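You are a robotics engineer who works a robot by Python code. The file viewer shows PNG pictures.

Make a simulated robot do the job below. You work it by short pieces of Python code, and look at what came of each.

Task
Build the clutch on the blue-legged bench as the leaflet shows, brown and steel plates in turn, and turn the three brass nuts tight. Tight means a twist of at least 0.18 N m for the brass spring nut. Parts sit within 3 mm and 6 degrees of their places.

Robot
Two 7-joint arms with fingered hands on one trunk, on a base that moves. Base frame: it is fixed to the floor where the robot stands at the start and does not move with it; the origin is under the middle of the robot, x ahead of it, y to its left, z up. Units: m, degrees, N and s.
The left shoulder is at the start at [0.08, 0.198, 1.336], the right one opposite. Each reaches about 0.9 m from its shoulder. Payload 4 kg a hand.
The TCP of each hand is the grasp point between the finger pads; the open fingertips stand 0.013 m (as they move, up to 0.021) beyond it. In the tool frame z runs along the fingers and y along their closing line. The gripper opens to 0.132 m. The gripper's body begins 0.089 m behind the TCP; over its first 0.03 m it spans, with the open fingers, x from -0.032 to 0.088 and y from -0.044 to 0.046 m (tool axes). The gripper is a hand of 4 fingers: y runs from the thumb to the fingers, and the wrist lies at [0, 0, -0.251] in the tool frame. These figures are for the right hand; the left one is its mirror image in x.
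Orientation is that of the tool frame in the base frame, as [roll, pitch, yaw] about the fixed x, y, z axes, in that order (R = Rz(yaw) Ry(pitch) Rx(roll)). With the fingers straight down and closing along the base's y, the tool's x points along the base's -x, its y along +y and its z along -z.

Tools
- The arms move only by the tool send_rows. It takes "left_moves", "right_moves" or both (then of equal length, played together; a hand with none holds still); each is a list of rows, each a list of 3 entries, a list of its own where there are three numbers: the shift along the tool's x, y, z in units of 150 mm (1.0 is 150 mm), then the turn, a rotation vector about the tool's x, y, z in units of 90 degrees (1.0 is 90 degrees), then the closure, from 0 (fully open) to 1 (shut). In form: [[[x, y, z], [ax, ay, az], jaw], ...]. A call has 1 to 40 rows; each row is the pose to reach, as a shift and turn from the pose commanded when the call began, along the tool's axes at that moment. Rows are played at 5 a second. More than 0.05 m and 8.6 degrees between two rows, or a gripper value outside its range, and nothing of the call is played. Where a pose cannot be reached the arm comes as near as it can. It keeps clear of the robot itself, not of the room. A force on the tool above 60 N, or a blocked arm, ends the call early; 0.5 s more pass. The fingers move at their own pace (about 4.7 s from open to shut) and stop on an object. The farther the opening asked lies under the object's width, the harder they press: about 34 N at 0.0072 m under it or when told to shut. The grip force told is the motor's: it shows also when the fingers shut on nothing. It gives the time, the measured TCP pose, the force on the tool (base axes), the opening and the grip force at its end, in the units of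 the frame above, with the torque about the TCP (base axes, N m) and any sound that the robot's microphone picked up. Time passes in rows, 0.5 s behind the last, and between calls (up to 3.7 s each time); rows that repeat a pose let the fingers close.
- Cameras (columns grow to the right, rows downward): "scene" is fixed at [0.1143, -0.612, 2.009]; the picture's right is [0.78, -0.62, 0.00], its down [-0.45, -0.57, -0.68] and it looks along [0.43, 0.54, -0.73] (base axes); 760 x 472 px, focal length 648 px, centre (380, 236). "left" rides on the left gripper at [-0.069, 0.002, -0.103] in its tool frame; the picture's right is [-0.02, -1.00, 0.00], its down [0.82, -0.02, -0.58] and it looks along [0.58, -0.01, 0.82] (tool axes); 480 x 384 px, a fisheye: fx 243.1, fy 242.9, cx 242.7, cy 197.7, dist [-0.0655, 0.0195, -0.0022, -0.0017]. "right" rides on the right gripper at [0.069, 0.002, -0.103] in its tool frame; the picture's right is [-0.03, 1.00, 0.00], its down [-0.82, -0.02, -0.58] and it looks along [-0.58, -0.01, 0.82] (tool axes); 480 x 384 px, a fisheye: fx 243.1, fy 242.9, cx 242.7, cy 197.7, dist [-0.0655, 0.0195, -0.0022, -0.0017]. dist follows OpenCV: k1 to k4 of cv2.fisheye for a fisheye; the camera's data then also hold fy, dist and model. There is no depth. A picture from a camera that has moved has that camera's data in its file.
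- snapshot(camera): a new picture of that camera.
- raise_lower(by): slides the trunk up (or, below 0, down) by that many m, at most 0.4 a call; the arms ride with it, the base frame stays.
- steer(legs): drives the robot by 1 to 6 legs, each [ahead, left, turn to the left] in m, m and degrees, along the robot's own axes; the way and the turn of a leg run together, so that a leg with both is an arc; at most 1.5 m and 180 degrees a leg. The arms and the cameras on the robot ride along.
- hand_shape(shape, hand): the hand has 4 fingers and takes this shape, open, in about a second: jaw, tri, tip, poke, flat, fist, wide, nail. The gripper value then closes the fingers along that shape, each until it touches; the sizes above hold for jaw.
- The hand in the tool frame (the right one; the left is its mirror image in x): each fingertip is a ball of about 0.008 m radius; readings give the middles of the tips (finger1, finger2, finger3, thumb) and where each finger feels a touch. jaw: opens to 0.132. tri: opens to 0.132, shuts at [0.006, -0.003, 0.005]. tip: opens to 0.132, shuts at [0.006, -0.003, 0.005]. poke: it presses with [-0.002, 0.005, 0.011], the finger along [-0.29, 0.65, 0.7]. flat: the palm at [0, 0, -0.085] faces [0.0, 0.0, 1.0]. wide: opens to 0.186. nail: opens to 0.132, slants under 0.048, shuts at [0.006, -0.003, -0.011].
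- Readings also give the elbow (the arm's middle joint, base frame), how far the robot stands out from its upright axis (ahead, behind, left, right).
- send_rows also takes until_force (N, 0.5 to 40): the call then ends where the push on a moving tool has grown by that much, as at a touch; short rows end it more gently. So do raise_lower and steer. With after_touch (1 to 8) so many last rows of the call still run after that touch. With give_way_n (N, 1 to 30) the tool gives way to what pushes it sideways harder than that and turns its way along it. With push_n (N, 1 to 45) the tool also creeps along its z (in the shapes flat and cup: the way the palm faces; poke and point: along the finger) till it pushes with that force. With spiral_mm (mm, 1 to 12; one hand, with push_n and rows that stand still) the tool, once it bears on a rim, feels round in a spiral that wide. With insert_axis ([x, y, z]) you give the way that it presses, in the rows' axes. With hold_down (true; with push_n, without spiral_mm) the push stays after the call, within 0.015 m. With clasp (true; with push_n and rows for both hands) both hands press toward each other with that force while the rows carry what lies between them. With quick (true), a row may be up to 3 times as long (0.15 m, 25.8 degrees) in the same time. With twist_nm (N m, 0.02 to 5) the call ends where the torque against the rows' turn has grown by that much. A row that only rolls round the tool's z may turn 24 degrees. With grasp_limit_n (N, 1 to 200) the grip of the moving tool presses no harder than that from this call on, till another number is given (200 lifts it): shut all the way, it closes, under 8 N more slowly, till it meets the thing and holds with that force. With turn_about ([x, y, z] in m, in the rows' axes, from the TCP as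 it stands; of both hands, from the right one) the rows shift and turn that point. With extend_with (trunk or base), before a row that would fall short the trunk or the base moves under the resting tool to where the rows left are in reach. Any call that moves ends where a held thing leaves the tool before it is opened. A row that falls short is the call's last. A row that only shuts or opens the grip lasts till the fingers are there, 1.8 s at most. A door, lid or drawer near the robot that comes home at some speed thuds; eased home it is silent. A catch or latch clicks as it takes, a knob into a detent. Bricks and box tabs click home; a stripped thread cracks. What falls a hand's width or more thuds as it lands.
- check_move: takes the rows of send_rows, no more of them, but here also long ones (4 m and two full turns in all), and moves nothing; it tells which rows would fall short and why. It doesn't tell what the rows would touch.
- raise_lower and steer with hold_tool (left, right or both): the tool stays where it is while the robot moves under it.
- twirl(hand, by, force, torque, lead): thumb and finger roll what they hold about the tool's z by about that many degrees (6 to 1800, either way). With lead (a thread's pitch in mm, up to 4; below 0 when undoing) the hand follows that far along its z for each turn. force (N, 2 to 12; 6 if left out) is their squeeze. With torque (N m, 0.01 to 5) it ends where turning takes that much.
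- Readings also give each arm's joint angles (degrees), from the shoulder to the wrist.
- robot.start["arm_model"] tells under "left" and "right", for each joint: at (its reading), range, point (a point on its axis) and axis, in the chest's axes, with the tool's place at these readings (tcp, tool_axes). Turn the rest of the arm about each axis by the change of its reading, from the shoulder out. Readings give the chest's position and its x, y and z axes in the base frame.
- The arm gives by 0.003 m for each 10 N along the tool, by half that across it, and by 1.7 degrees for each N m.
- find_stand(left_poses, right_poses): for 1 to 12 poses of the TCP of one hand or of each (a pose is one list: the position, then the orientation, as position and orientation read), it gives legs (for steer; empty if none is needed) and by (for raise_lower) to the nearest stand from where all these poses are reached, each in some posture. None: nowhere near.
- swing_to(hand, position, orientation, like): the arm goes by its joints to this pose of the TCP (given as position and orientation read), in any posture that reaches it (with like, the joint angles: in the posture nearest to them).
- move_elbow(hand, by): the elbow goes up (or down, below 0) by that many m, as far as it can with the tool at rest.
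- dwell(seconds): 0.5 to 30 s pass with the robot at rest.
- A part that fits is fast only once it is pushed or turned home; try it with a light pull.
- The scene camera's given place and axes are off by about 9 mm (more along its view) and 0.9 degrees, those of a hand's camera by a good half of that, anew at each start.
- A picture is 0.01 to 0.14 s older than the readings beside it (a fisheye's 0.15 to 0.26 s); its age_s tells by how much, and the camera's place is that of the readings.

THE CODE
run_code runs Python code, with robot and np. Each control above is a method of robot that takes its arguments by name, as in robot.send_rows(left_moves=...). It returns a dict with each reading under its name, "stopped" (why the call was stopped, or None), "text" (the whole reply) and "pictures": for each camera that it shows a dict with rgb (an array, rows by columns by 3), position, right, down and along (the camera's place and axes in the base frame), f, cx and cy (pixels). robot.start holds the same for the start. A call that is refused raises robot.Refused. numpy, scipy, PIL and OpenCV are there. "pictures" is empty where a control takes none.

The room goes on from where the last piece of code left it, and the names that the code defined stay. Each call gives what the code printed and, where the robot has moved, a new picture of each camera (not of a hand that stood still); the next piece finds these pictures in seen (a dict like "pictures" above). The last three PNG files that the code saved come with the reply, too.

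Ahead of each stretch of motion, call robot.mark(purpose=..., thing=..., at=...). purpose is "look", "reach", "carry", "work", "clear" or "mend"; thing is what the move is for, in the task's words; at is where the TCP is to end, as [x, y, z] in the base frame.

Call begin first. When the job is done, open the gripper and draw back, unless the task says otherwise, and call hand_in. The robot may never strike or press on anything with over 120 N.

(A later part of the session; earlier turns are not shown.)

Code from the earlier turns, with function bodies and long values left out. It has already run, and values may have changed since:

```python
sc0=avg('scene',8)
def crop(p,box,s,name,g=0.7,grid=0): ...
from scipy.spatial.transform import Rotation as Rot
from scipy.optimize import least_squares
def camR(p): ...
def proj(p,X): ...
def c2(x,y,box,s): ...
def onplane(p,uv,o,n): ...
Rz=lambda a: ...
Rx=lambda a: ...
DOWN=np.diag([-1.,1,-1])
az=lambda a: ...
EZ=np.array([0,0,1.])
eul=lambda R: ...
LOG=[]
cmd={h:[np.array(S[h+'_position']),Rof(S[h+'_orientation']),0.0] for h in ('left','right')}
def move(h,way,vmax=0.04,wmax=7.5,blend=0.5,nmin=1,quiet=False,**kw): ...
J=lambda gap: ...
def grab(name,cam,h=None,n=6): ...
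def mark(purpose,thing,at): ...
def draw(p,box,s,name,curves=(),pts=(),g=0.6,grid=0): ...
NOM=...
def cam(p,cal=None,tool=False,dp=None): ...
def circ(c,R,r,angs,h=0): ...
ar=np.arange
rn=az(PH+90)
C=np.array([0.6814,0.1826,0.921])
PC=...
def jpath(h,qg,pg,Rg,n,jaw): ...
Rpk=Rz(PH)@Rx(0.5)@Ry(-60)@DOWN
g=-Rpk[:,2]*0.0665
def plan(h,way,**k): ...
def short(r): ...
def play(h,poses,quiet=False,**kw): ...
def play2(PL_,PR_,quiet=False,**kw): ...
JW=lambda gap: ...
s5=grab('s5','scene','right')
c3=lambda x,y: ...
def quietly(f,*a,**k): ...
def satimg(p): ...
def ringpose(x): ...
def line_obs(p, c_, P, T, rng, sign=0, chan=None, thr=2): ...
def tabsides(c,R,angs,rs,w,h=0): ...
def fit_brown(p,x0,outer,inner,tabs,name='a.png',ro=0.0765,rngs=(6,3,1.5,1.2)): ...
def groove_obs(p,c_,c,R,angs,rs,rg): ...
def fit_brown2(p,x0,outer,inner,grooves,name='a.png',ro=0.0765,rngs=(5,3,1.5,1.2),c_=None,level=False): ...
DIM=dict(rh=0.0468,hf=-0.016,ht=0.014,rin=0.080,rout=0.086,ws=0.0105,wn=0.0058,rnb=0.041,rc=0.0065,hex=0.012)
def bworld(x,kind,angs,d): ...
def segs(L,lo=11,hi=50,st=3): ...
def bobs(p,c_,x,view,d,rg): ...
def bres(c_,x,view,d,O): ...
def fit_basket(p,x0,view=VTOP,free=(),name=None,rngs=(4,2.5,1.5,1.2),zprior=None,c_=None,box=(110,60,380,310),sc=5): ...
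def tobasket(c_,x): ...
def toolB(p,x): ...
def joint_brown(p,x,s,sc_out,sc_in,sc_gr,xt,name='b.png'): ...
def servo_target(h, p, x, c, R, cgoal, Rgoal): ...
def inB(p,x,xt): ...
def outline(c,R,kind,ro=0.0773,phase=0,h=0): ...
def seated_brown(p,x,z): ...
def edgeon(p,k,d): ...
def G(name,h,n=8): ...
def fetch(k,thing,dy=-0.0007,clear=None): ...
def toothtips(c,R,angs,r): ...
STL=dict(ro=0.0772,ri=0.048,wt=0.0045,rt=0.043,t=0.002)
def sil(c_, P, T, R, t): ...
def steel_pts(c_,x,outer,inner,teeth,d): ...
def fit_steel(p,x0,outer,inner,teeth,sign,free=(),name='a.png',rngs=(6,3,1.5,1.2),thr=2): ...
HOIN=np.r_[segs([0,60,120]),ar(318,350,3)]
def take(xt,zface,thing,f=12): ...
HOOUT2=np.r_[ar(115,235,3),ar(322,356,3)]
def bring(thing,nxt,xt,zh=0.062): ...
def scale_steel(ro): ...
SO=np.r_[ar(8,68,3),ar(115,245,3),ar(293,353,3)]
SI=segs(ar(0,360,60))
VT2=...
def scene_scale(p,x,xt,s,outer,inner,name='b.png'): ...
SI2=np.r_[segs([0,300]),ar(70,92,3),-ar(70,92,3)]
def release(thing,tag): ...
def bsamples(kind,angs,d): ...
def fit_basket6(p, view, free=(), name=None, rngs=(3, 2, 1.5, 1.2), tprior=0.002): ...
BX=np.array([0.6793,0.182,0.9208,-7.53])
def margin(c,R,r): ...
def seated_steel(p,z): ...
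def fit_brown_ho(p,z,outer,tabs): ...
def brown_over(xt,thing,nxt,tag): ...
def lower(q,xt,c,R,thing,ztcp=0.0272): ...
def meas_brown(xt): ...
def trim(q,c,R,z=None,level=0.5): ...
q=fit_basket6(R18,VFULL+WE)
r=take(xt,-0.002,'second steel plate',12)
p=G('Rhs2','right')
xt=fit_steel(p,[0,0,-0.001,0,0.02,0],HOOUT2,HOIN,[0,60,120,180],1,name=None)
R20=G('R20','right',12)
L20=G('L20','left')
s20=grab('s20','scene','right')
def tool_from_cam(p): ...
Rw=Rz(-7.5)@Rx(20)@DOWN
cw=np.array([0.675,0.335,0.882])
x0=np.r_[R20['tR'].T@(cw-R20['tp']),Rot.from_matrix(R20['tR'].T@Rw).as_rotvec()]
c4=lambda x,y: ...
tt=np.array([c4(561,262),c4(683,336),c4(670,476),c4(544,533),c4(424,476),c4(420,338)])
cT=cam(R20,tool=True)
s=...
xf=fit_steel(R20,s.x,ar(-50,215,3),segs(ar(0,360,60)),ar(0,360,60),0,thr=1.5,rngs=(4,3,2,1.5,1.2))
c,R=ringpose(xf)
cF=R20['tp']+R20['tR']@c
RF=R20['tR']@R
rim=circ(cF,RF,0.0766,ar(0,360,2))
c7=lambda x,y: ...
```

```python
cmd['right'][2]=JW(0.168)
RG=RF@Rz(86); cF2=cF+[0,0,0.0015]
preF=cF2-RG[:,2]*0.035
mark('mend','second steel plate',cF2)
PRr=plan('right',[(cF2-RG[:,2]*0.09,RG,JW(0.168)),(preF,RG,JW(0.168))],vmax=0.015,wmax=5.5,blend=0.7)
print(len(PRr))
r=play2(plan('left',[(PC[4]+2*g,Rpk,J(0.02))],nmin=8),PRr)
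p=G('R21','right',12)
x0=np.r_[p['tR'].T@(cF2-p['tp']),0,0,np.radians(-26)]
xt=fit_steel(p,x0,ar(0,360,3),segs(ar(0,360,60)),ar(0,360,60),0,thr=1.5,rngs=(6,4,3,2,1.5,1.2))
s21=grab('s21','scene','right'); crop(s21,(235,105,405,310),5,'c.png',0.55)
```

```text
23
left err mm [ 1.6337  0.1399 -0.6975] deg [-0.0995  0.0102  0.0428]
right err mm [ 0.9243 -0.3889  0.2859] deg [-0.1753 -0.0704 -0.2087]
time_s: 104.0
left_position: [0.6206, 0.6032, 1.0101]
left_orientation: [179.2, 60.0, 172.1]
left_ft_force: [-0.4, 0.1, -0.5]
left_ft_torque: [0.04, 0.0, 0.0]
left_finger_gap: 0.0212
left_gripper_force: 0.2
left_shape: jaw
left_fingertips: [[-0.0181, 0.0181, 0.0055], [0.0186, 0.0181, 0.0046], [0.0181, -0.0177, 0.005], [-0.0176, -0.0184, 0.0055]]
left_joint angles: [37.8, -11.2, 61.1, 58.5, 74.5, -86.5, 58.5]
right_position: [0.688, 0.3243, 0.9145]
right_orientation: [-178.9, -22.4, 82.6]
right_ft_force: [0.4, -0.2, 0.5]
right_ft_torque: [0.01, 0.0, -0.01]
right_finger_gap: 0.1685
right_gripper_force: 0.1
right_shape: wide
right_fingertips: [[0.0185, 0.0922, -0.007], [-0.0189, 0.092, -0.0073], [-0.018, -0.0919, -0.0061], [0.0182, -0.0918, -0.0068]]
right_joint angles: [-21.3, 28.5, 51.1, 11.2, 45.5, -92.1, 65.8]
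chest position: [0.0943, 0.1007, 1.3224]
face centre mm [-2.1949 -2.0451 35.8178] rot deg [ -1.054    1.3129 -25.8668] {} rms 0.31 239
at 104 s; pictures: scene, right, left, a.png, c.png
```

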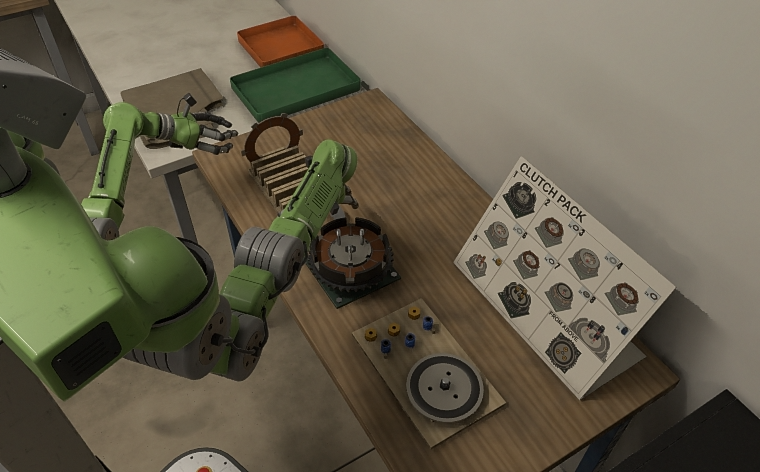

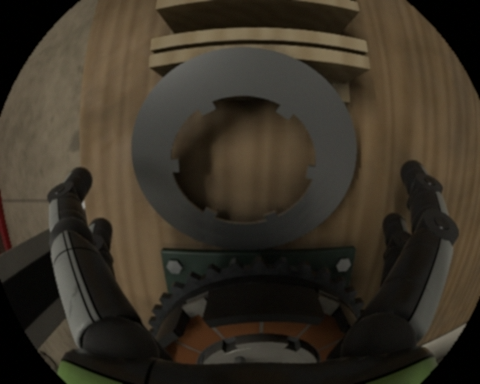

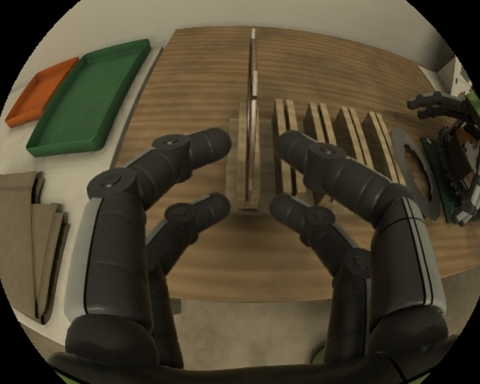

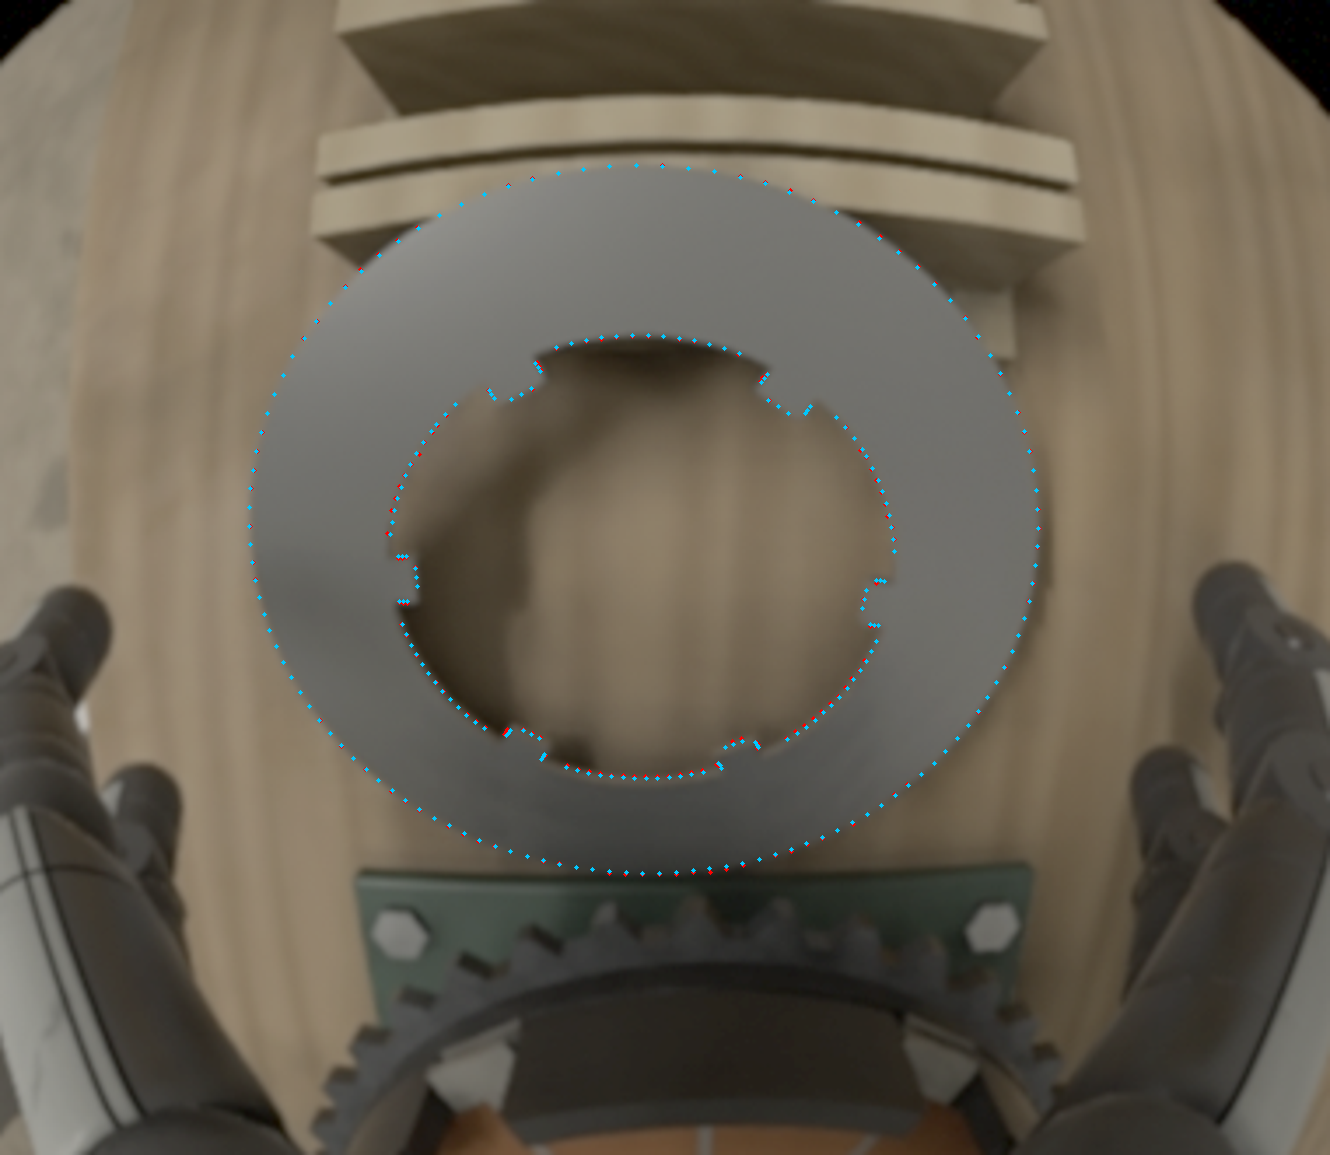

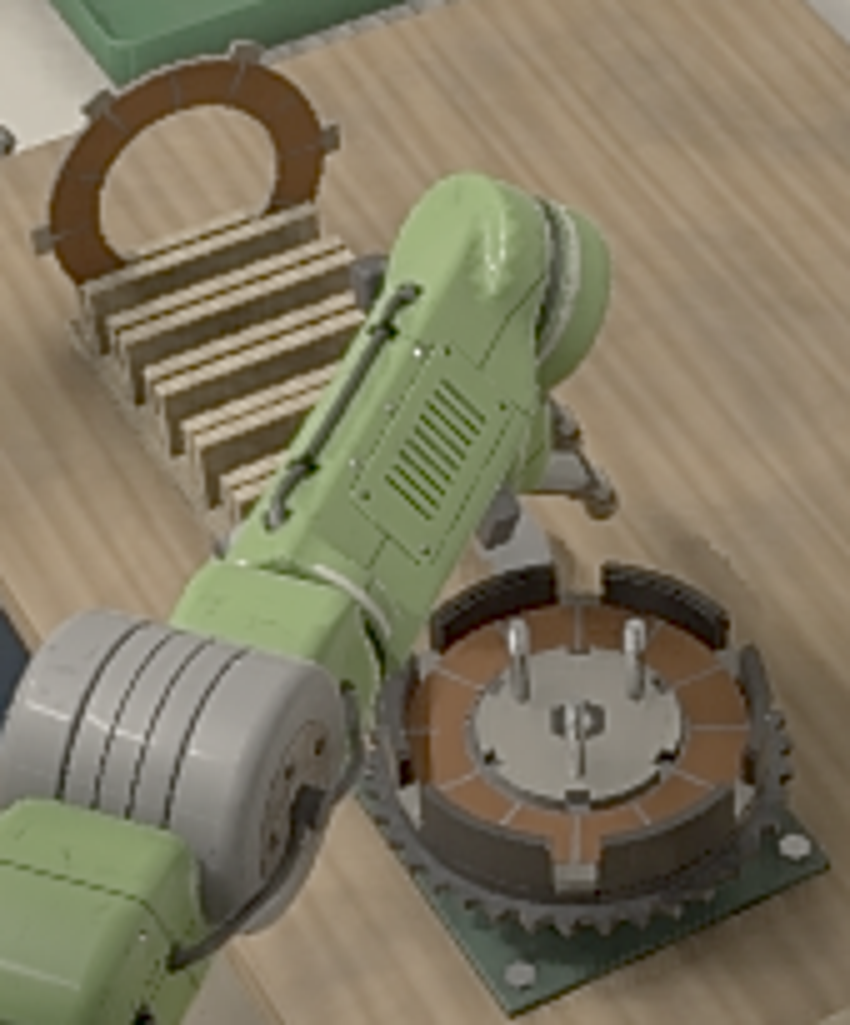

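```python
p0,R0,_=cmd['right']; c,R=ringpose(np.r_[xt[:5],0])
pt=p0+R0@(c-R@[0.0003,0.0005,-0.0008]); Rt=R0@R
mark('mend','second steel plate',pt)
r=move('right',[(pt,Rt,JW(0.162))],vmax=0.012,blend=0.4,until_force=6,quiet=True)
p=G('R22','right',8); SOA=np.r_[ar(0,68,3),ar(115,245,3),ar(293,360,3)]
xt=fit_steel(p,np.r_[0,0,-0.001,0,0,xt[5]],SOA+26,SI,ar(0,360,60),0,thr=1.5,rngs=(5,3,2,1.5,1.2),name=None)
assert not r['stopped'] and abs(xt[2]+0.001)<0.002 and abs(xt[0])<0.0025
r=play('right',[(pt,Rt,1.0)],grasp_limit_n=16)
p=G('R23','right',8); xt=fit_steel(p,xt,SOA+26,SI,ar(0,360,60),0,thr=1.5,rngs=(5,3,2,1.5,1.2))
```

```text
face centre mm [ 0.8701  2.5731 -0.2137] rot deg [ -0.1688  -0.0495 -25.9242] {} rms 0.34 203
time_s: 107.7
right_position: [0.686, 0.3346, 0.8805]
right_orientation: [-180.0, -23.6, 82.4]
right_ft_force: [0.4, -1.8, 4.1]
right_mean force: [0.2, -0.71, 1.24]
right_ft_torque: [0.01, 0.0, -0.05]
right_finger_gap: 0.1436
right_gripper_force: 15.2
right_fingertips: [[0.018, 0.079, 0.0026], [-0.0179, 0.0783, 0.0029], [-0.0177, -0.0792, 0.0021], [0.0194, -0.0802, 0.0011]]
right_touch: [[0.0166, 0.0728, 0.0003], [-0.017, 0.0728, 0.0005], [-0.0169, -0.073, -0.0011], [0.0182, -0.075, -0.0004]]
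right_joint angles: [-22.2, 28.5, 44.8, 15.1, 43.7, -86.7, 63.9]
right joints allow a turn about the tool's z of: [110.0, -240.0]
chest position: [0.0943, 0.1, 1.3186]
stopped None err mm [ 0.7165 -2.1576  1.0089] deg [-0.2934 -0.1024 -0.4151]
face centre mm [ 1.5884 -0.0979  1.3492] rot deg [  0.0175  -0.1771 -26.316 ] {} rms 0.33 207
at 108 s; pictures: scene, right, a.png
```

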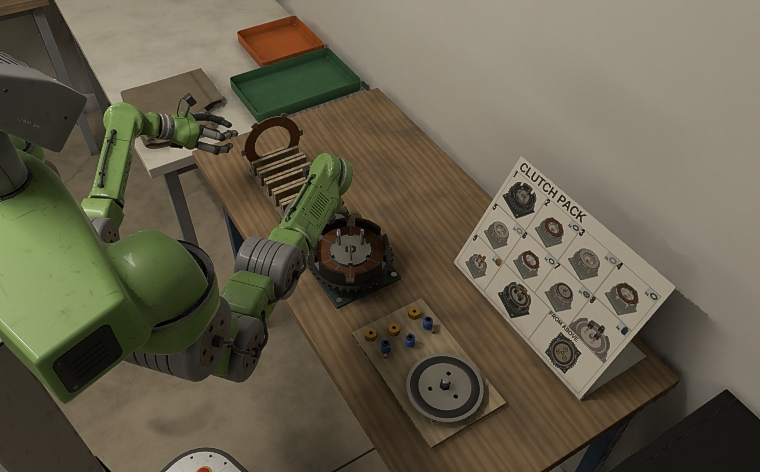

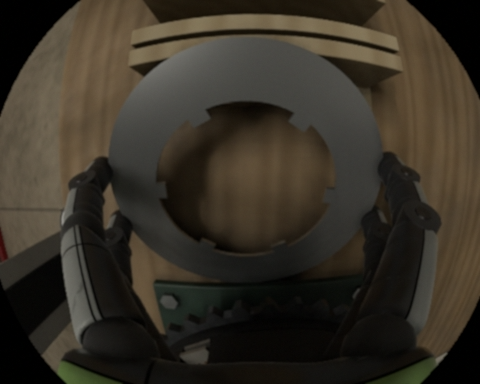

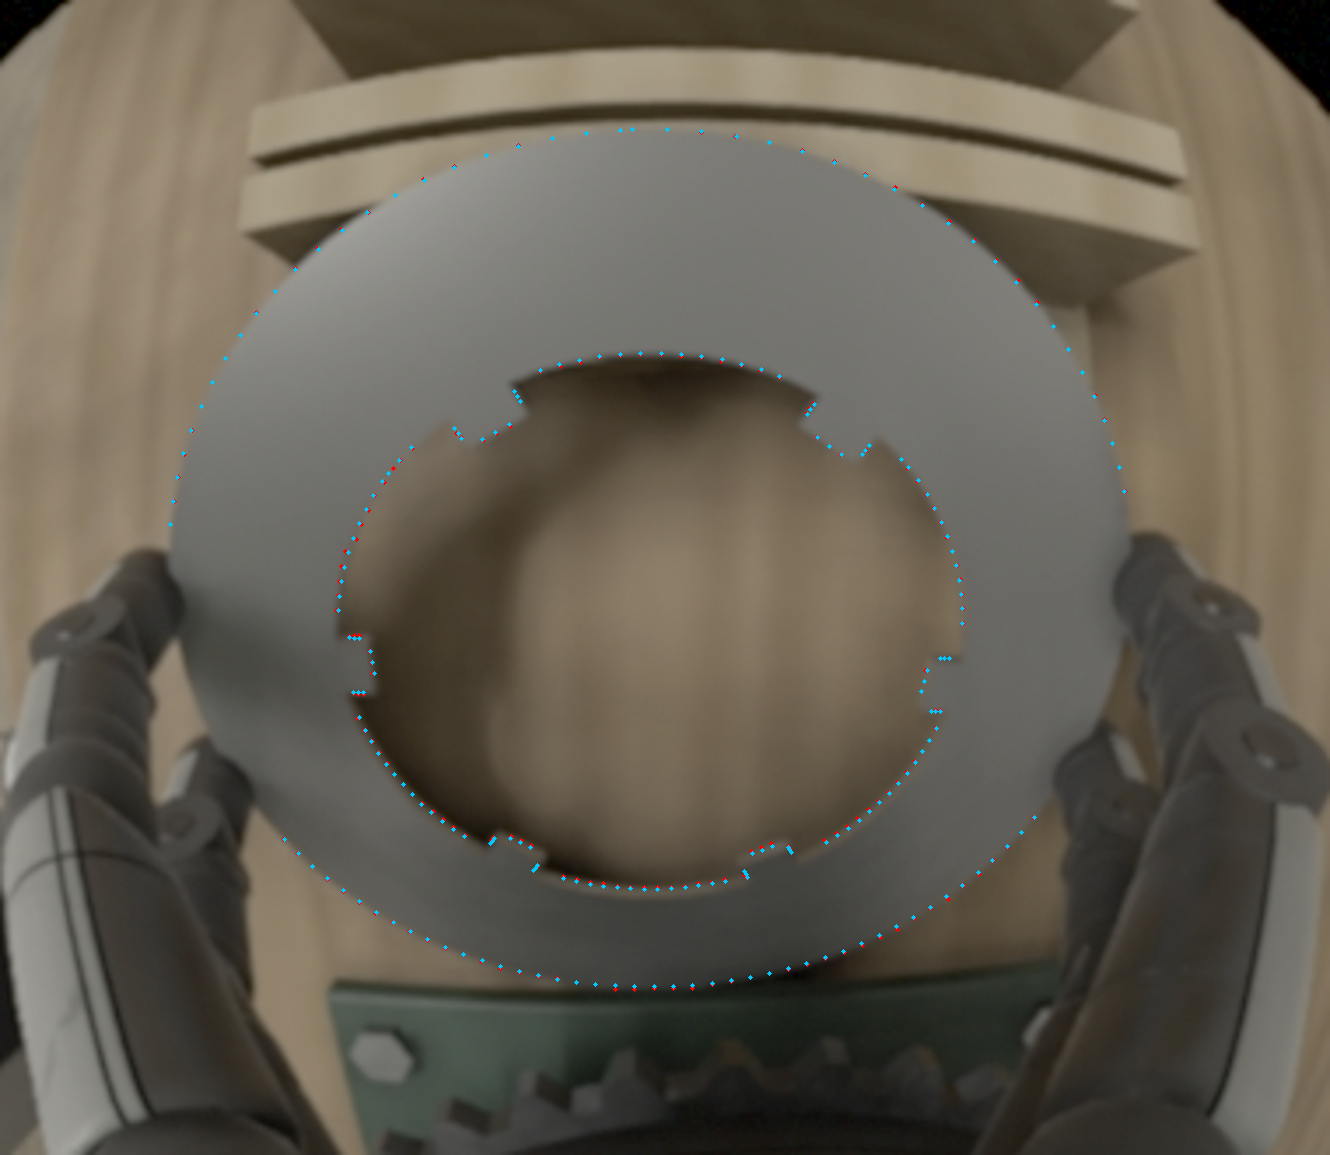

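```python
BX2=BX+[0,0,0,-60]
def fit_basket_auto(p,xt,ro,ri,name=None,rngs=(4,3,2,1.5,1.2),hubsign=-1):
    view=[('hub',segs(ar(0,360,60)),hubsign),('cen',ar(0,360,20),-1),('hex',ar(30,360,60),1),('tout',segs(ar(0,360,60)),1),('tin',segs(ar(0,360,60)),1),('ns',ar(0,360,60),1),('slot',ar(0,360,60),-1),('wend',[(a,s) for a in ar(0,360,60) for s in(-1,1)],-1)]
    P,D,T=[np.concatenate(a) for a in zip(*[bworld(BX,k,an,DIM) for k,an,s in view])]
    kinds=np.concatenate([[k]*len(bsamples(k,an,DIM)[0]) for k,an,s in view]); sg=np.concatenate([[s]*len(bsamples(k,an,DIM)[0]) for k,an,s in view])
    y=np.zeros(6)
    for rg in rngs:
        c_=cam(p,dp=y); o=c_['position']; V=P-o; vis=np.ones(len(P),bool)
        if xt is not None:
            tR=Rot.from_rotvec(y[3:]).as_matrix()@p['tR']; c,R=ringpose(xt); c=p['tp']+y[:3]+tR@c; n=(tR@R)[:,2]
            rr=np.linalg.norm(o+V*(((c-o)@n)/(V@n))[:,None]-c,axis=1); vis&=(rr<ri-0.002)|(rr>ro+0.002)
        for a in (0,120,240):
            for h in np.linspace(0,0.048,13):
                s=BX[:3]+az(BX[3]+a)*0.03+EZ*h; vis&=np.linalg.norm(np.cross(V,s-o),axis=1)/np.linalg.norm(V,axis=1)>0.0055
        uv=proj(c_,P); vis&=~((uv[:,1]>148)&((uv[:,0]<118+np.maximum(0,uv[:,1]-180)*.4)|(uv[:,0]>378-np.maximum(0,uv[:,1]-180)*.4)))
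        face=(V*T).sum(1)/np.linalg.norm(V,axis=1)   # >0: the side face is seen
        far=((P-BX[:3])[:,:2]@(BX[:2]-o[:2]))>0
        vis&=~((kinds=='slot')&((face>0.08)|~far)); vis&=~((kinds=='wend')&((face>-0.1)|far)); vis&=~((kinds=='ns')&far)
        k,e,n_=line_obs(p,c_,(P,D),T*sg[:,None],rg,1,thr=1.5); k&=vis
        s=least_squares(lambda y:np.r_[((proj(cam(p,dp=y),P)-e)*n_).sum(1)[k],y[3:5]/0.002*0.4,y[5]/0.005*0.4],y,loss='soft_l1',f_scale=0.3,x_scale=0.001); y=s.x
    q=dict(p); q['tp']=p['tp']+y[:3]; q['tR']=Rot.from_rotvec(y[3:6]).as_matrix()@p['tR']
    print('tool corr',y[:3]*1e3,np.degrees(y[3:6]),'rms %.2f'%np.std(s.fun),{str(a):int((kinds[k]==a).sum()) for a in set(kinds)},'| vs cmd',(q['tp']-p['cmd'][0])*1e3,Rot.from_matrix(q['tR']@p['cmd'][1].T).as_rotvec(degrees=True))
    if name: draw(p,(90,0,400,310),4,name,pts=[e[k],proj(cam(q),P[vis])],g=0.45)
    return q
p0,R0,_=cmd['right']; c,R=ringpose(xt); Rt=Rz(BX2[3])@DOWN@R.T; pt=np.array([0.6795,0.1808,0.9198+0.062])-Rt@c
mark('mend','second steel plate',[C[0],C[1],0.948])
way=[(p0+rn*0.011+EZ*0.017,R0,1.0),(p0+rn*0.023+EZ*0.037,R0,1.0),(np.r_[(p0+rn*0.012)[:2],0.984],Rt,1.0),(pt,Rt,1.0)]
r=move('right',way,vmax=0.014,wmax=4,blend=0.6)
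p=G('R24','right',12); xt=fit_steel(p,xt,SOA+26,np.r_[segs([-60,0,60])],ar(0,360,60),0,thr=1.5,rngs=(5,3,2,1.5,1.2),name='b.png')
q=fit_basket_auto(p,xt,0.0766,0.045,'a.png'); c,R=inB(q,BX2,xt)
```

```text
time_s: 113.0
right_position: [0.6803, 0.1788, 0.9827]
right_orientation: [-179.9, -0.4, 86.2]
right_ft_force: [-0.5, 0.2, -1.1]
right_ft_torque: [-0.04, 0.01, -0.03]
right_finger_gap: 0.1434
right_gripper_force: 16.2
right_fingertips: [[0.018, 0.079, 0.0026], [-0.0179, 0.0783, 0.0029], [-0.0176, -0.0781, 0.0034], [0.0177, -0.079, 0.0026]]
right_touch: [[0.0173, 0.0739, 0.0011], [-0.0168, 0.0728, 0.0001], [-0.0167, -0.0728, 0.0006], [0.0166, -0.0732, 0.0013]]
right_joint angles: [-16.6, 21.6, 76.2, 1.6, 43.1, -123.2, 75.2]
right joints allow a turn about the tool's z of: [90.0, -270.0]
chest position: [0.0953, 0.1012, 1.3169]
stopped None err mm [ 0.8096 -0.4045 -0.4443] deg [0.2302 0.1024 0.0466]
face centre mm [1.4544 0.4796 1.6182] rot deg [  0.0494  -0.3097 -26.4873] {} rms 0.31 178
tool corr [-0.0988  0.4824 -1.2654] [-0.2477  0.2418 -0.1786] rms 0.30 {'tin': 15, 'hex': 18, 'tout': 24, 'hub': 33, 'cen': 18, 'ns': 4, 'slot': 8, 'wend': 4} | vs cmd [ 0.7107  0.0779 -1.7097] [-0.0172  0.344  -0.1328]
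in basket [ 1.7596  0.8648 59.0172] [-0.4119  0.0115  0.039 ] tcp [ 2.8557 -0.2059 60.6346]
at 113 s; pictures: scene, right, b.png, a.png
```

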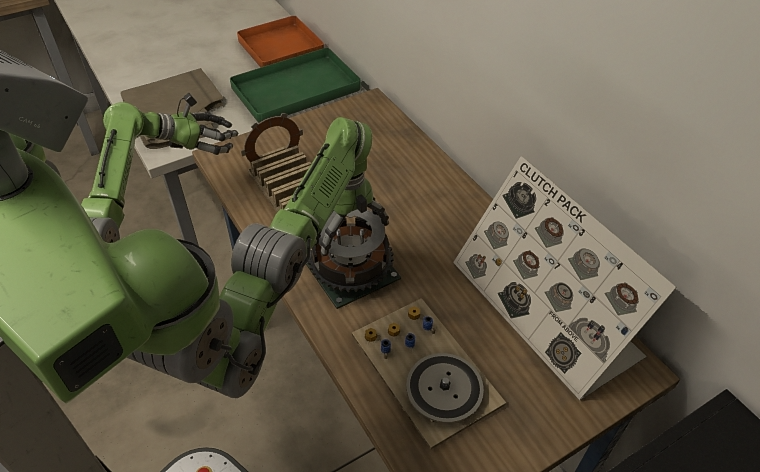

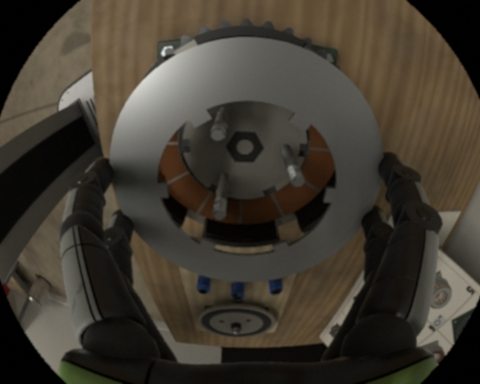

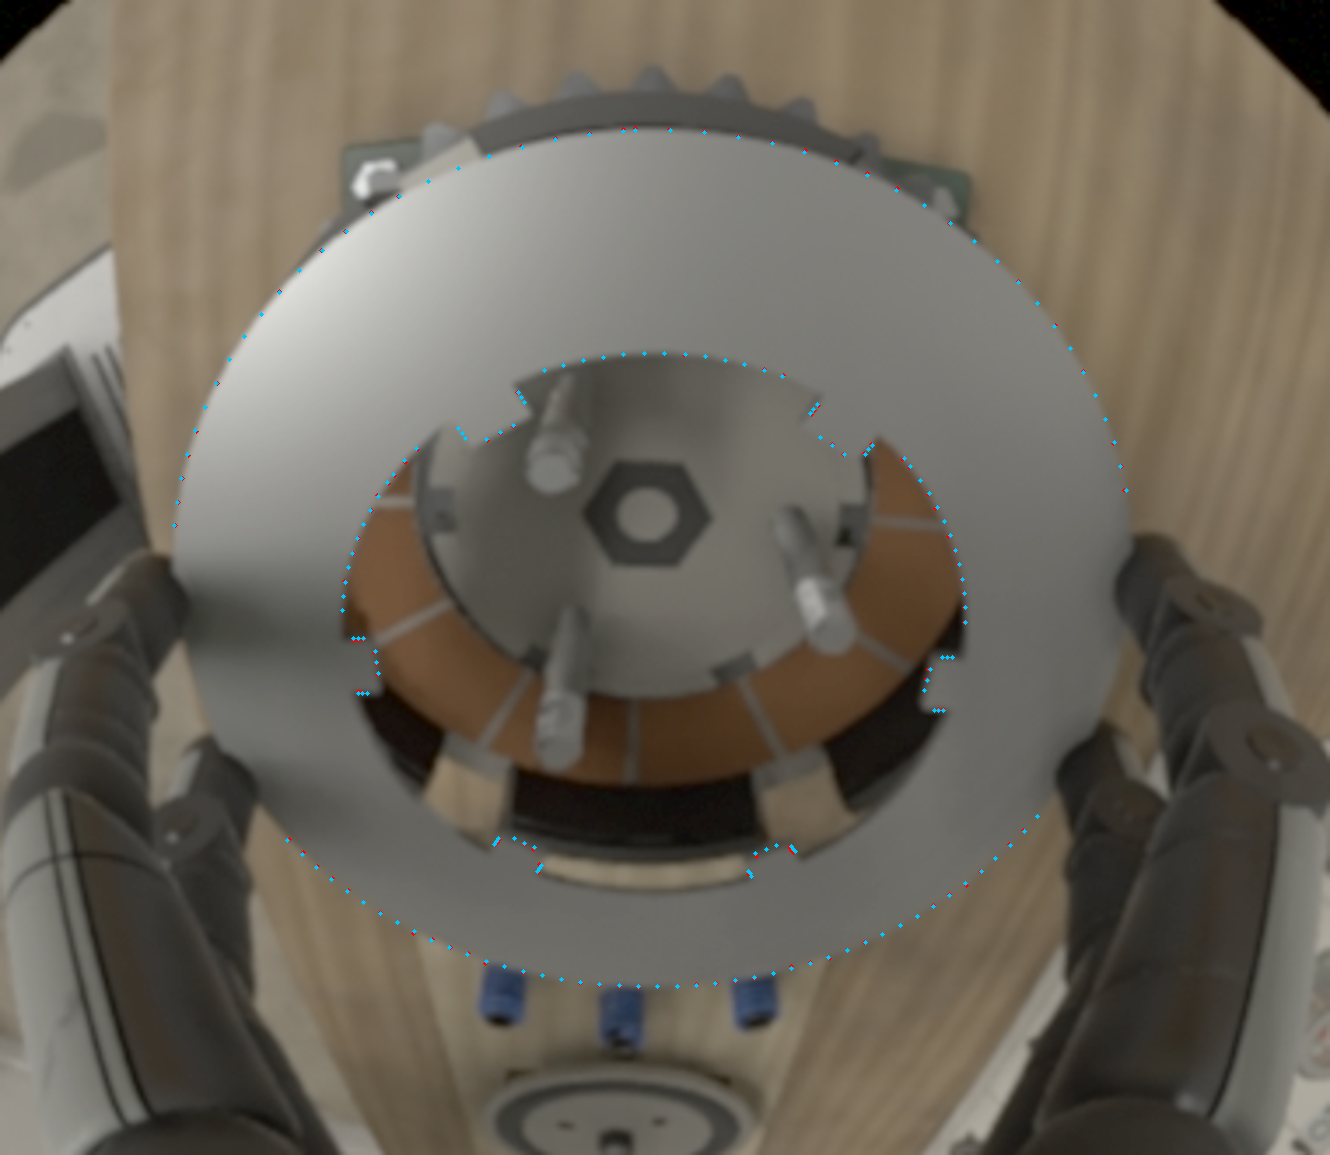

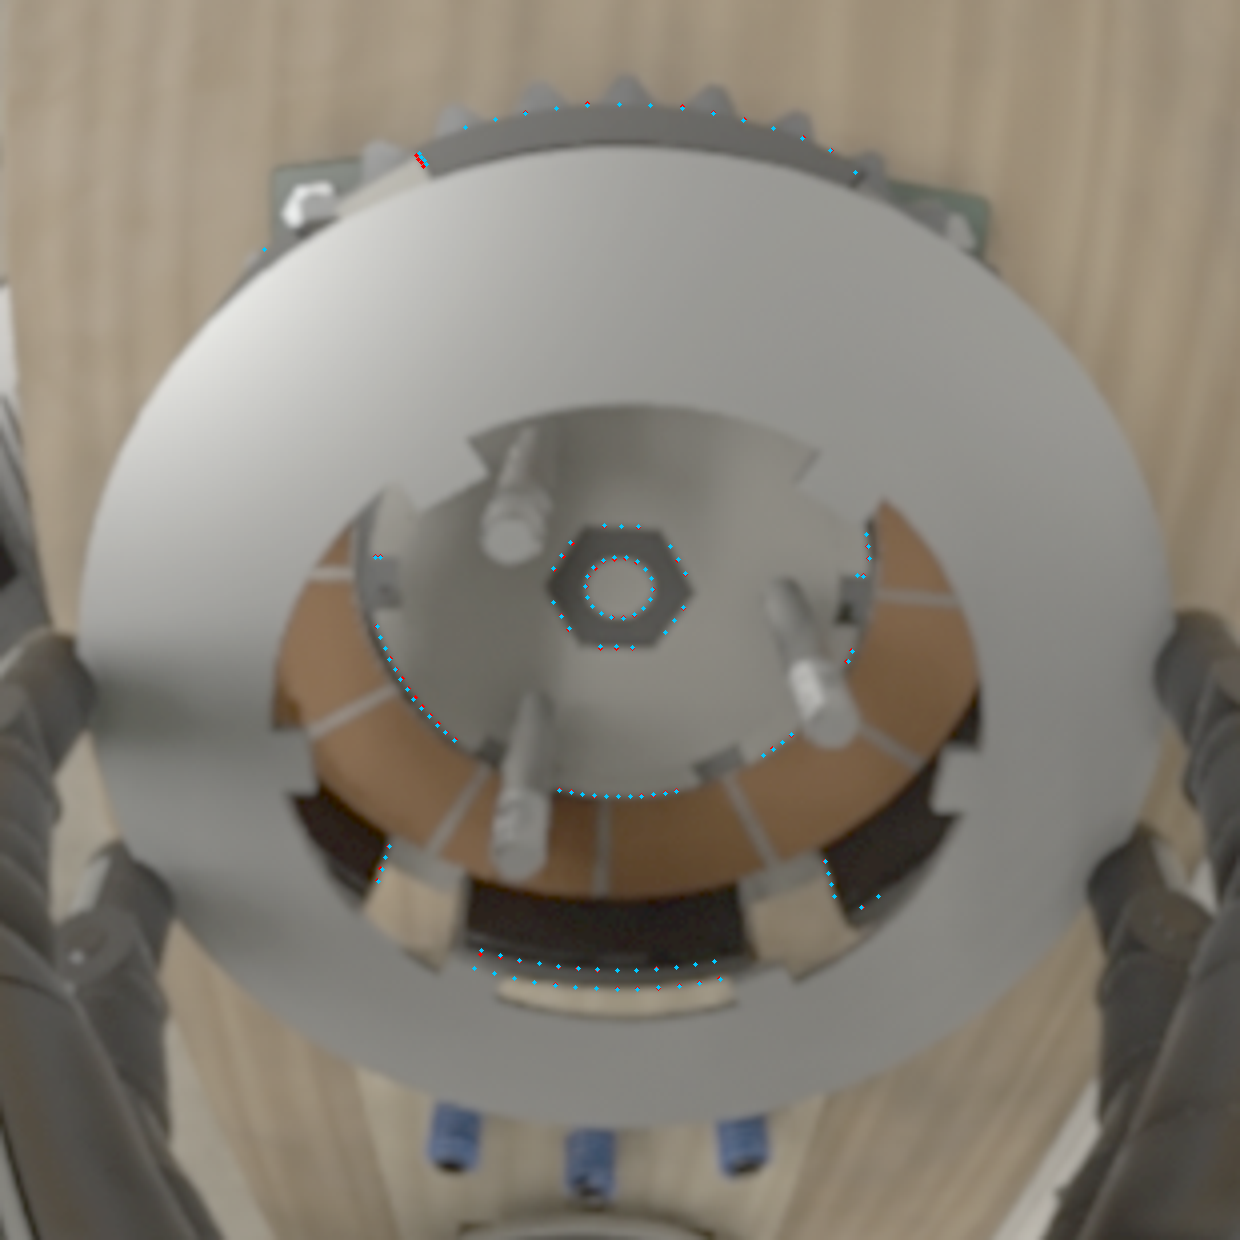

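```python
pt,Rt=servo_target('right',q,BX2,c,R,[0,0,0.0287-xt[2]],DOWN); pt=pt+0.5*((q['tp']-q['cmd'][0])-np.array([0.0002,0.0005,0.0]))
mark('carry','second steel plate',pt)
r=move('right',[(pt,Rt,1.0)],vmax=0.01,blend=0.4,until_force=5,quiet=True)
def meas_steel(xt):
    p=G('tmp','right',12); xt=fit_steel(p,xt,SOA+26,np.r_[segs([-60,0,60])],ar(0,360,60),0,thr=1.5,rngs=(3,2,1.5,1.2),name='b.png')
    q=fit_basket_auto(p,xt,0.0766,0.045,'a.png'); c,R=inB(q,BX2,xt); print('margin',margin(c,R,0.045)); return q,xt,c,R
q,xt,c,R=meas_steel(xt)
s25=grab('s25','scene','right'); scene_scale(q,BX,xt,s25,ar(0,360,4),[0],name='c.png')
```

```text
face centre mm [1.6501 1.1735 1.7739] rot deg [  0.2892   0.868  -26.7465] {} rms 0.31 170
tool corr [-1.7286  0.9617  1.0328] [-0.1418  0.0875 -0.4367] rms 0.25 {'tin': 13, 'hex': 17, 'tout': 35, 'hub': 33, 'cen': 18, 'ns': 4, 'slot': 0, 'wend': 4} | vs cmd [-1.0797 -0.4299 -0.4058] [-0.2075 -0.1171 -0.5551]
in basket [ 0.3016 -0.7897 27.374 ] [ 0.6692  0.8048 -0.1568] tcp [ 1.2389 -2.5994 29.1328]
margin 0.0009685087667977924
scale [0.9968] ro 0.07635298123162025 [-0.25 -0.13 -0.    0.5   0.25 -0.75 -0.75 -0.38 -0.5   0.5   0.5   0.   -0.12 -0.25  0.75  0.25  0.    0.25  0.25  0.25  0.25  0.13  0.13  0.13
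  0.13 -0.5  -0.5  -0.12  0.   -0.12  0.25  0.38  0.13  0.13  0.13  0.25  0.13  0.    0.   -0.12 -0.12 -0.25 -0.25 -0.25 -0.25 -0.12 -0.12 -0.25
 -0.12  0.    0.13 -0.37 -0.12  0.38  0.75 -0.5  -0.62  0.38 -0.5  -0.12  0.   -0.75 -0.25  0.75 -0.  ]
at 115 s; pictures: scene, right, b.png, a.png, c.png
```

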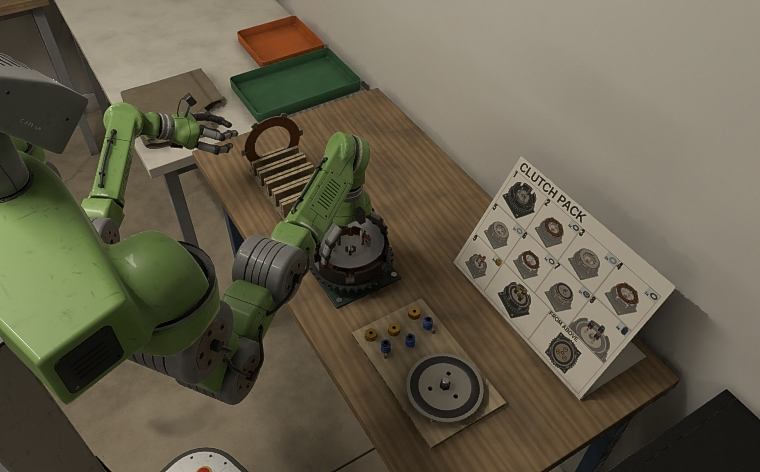

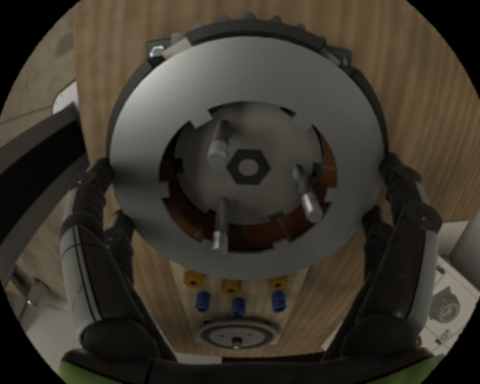

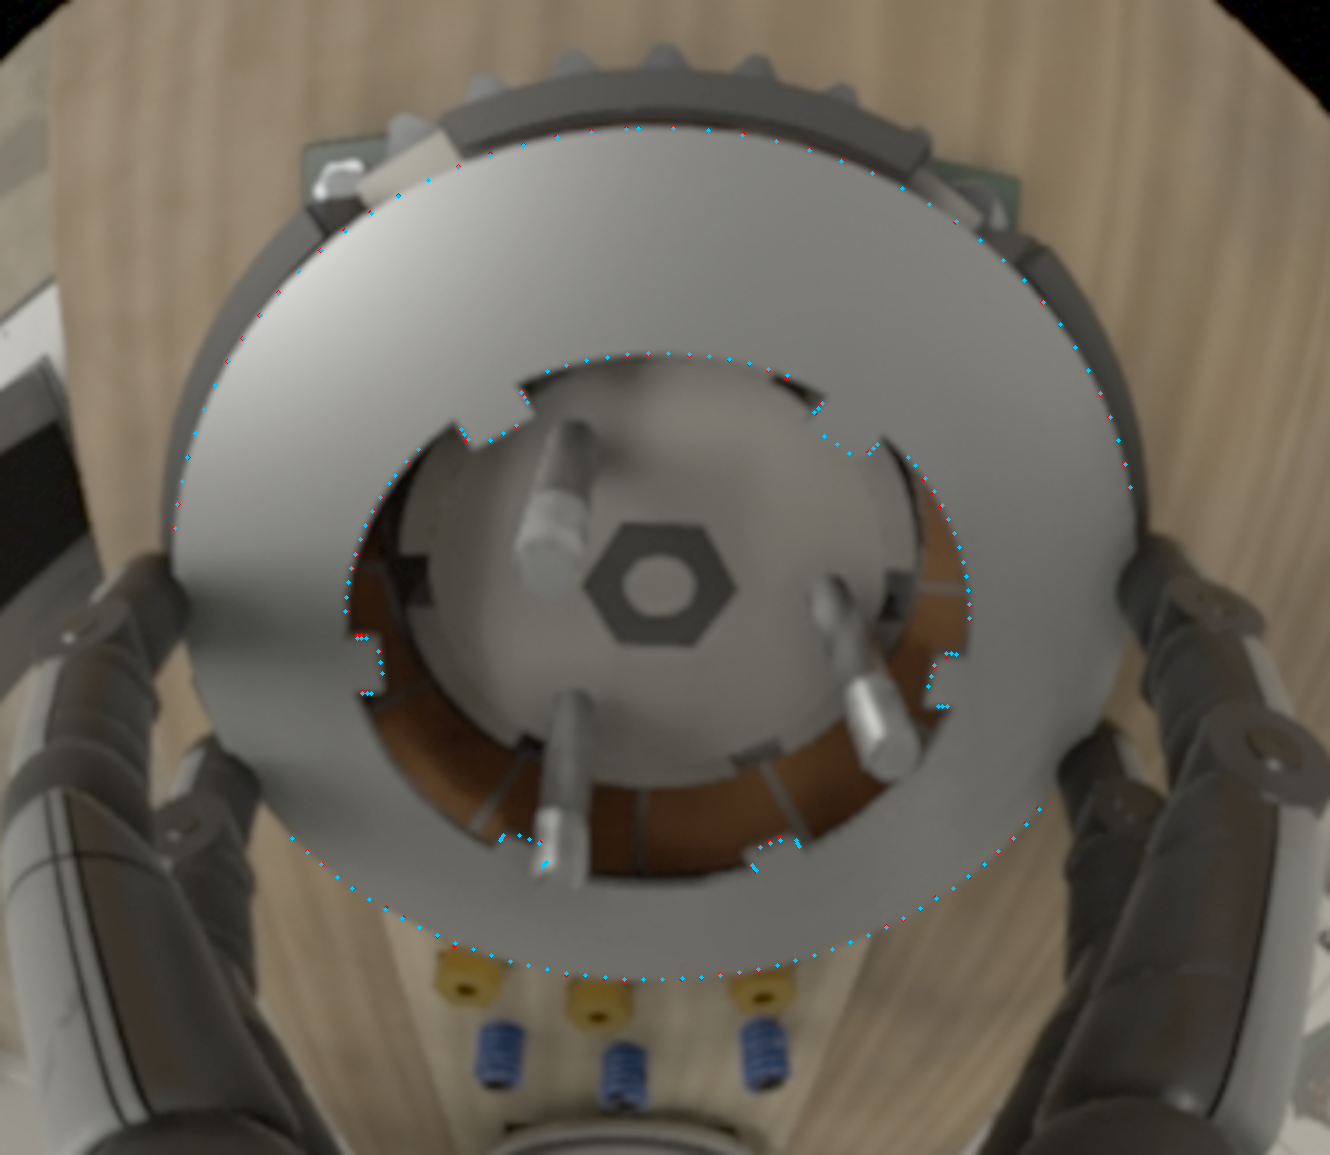

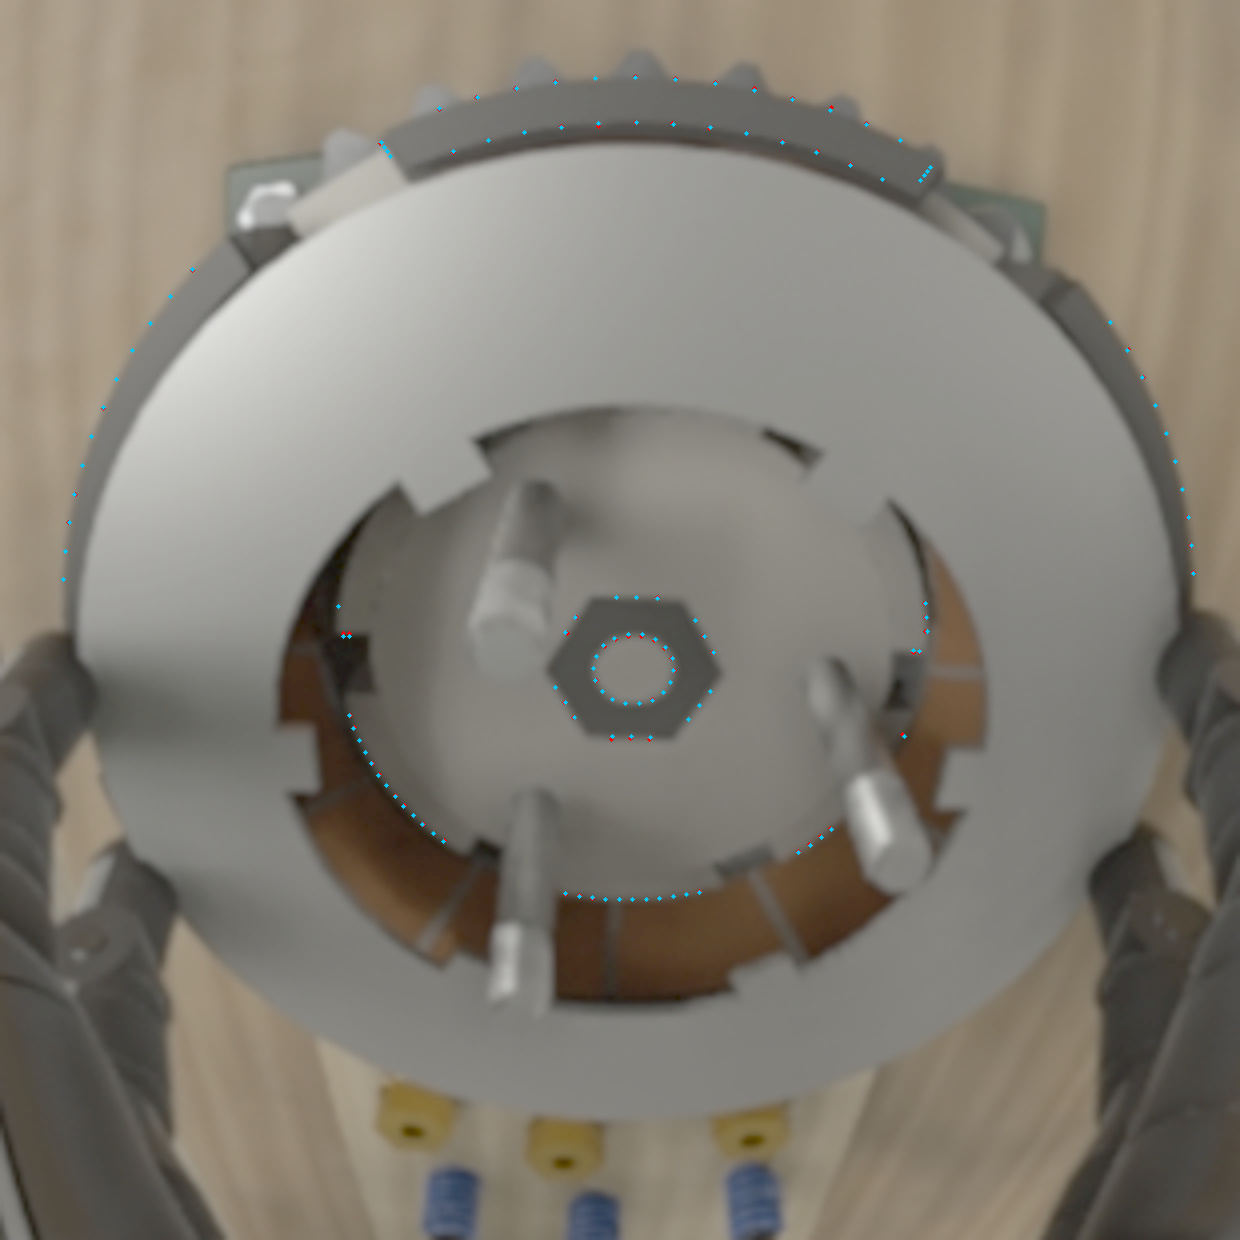

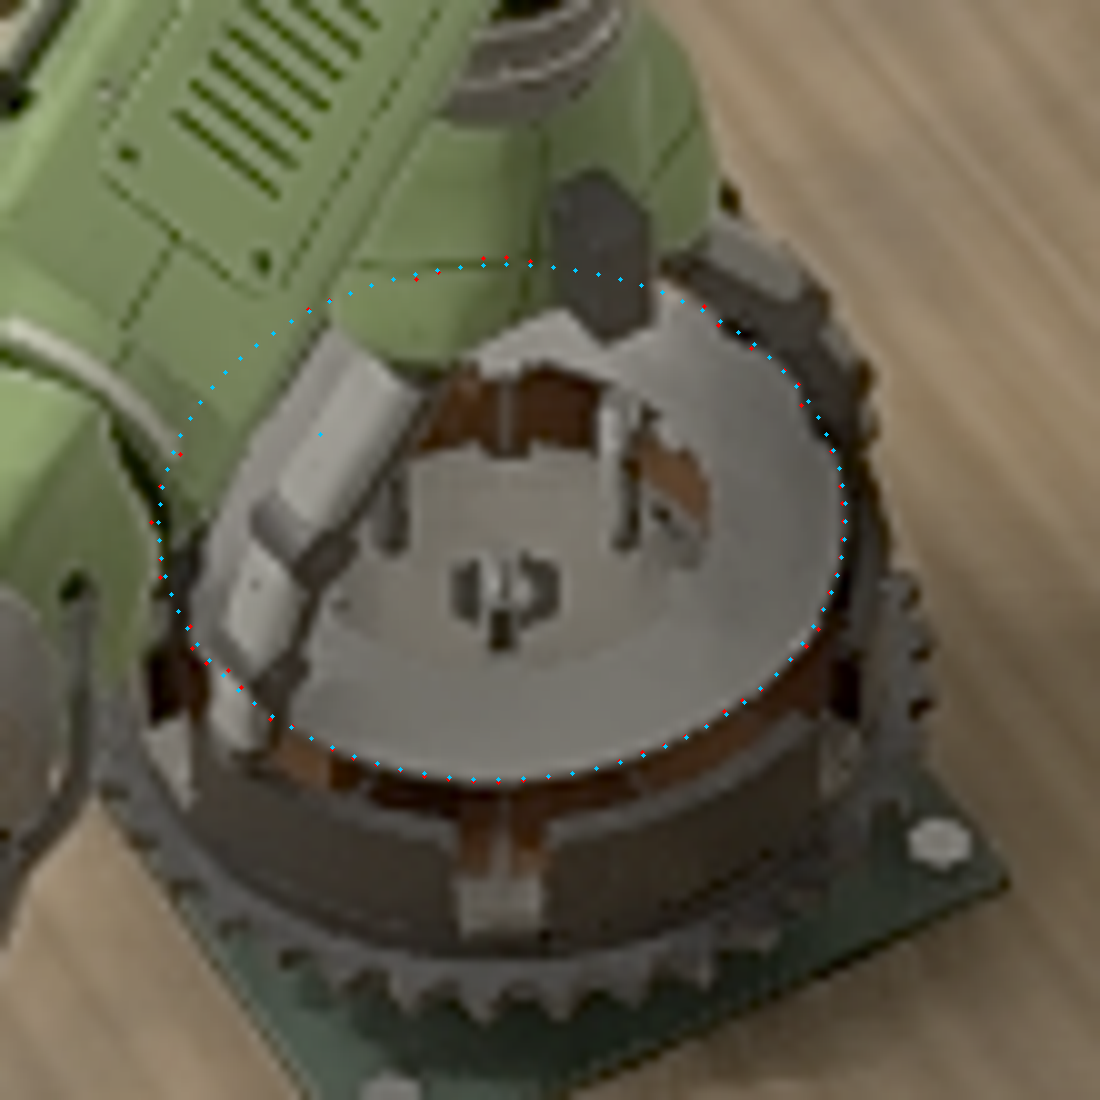

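```python
pt,Rt=servo_target('right',q,BX2,c,R,[0.0001,0,c[2]-0.0003],R); print((pt-cmd['right'][0])*1e3)
r=play('right',[(pt,Rt,1.0)],quiet=True)
q,xt,c,R=meas_steel(xt)
if margin(c,R,0.045)<0.00068:
    R26,L26,s26=release('second steel plate','26')
```

```text
[ 0.6473  0.4955 -0.2995]
face centre mm [1.6388 1.1513 1.7697] rot deg [  0.2573   0.9002 -26.72  ] {} rms 0.33 170
tool corr [ 0.1368  0.5997 -1.3592] [-0.1719  0.0778 -0.5489] rms 0.23 {'tin': 13, 'hex': 18, 'tout': 34, 'hub': 33, 'cen': 18, 'ns': 4, 'slot': 0, 'wend': 4} | vs cmd [-0.9616 -0.8874 -1.0983] [-0.2376 -0.1266 -0.5673]
in basket [ 0.5603 -0.0928 26.3854] [ 0.7093  0.7877 -0.1953] tcp [ 1.4963 -1.8776 28.1408]
margin 0.0007213191675684529
at 116 s; pictures: scene, b.png, a.png
```

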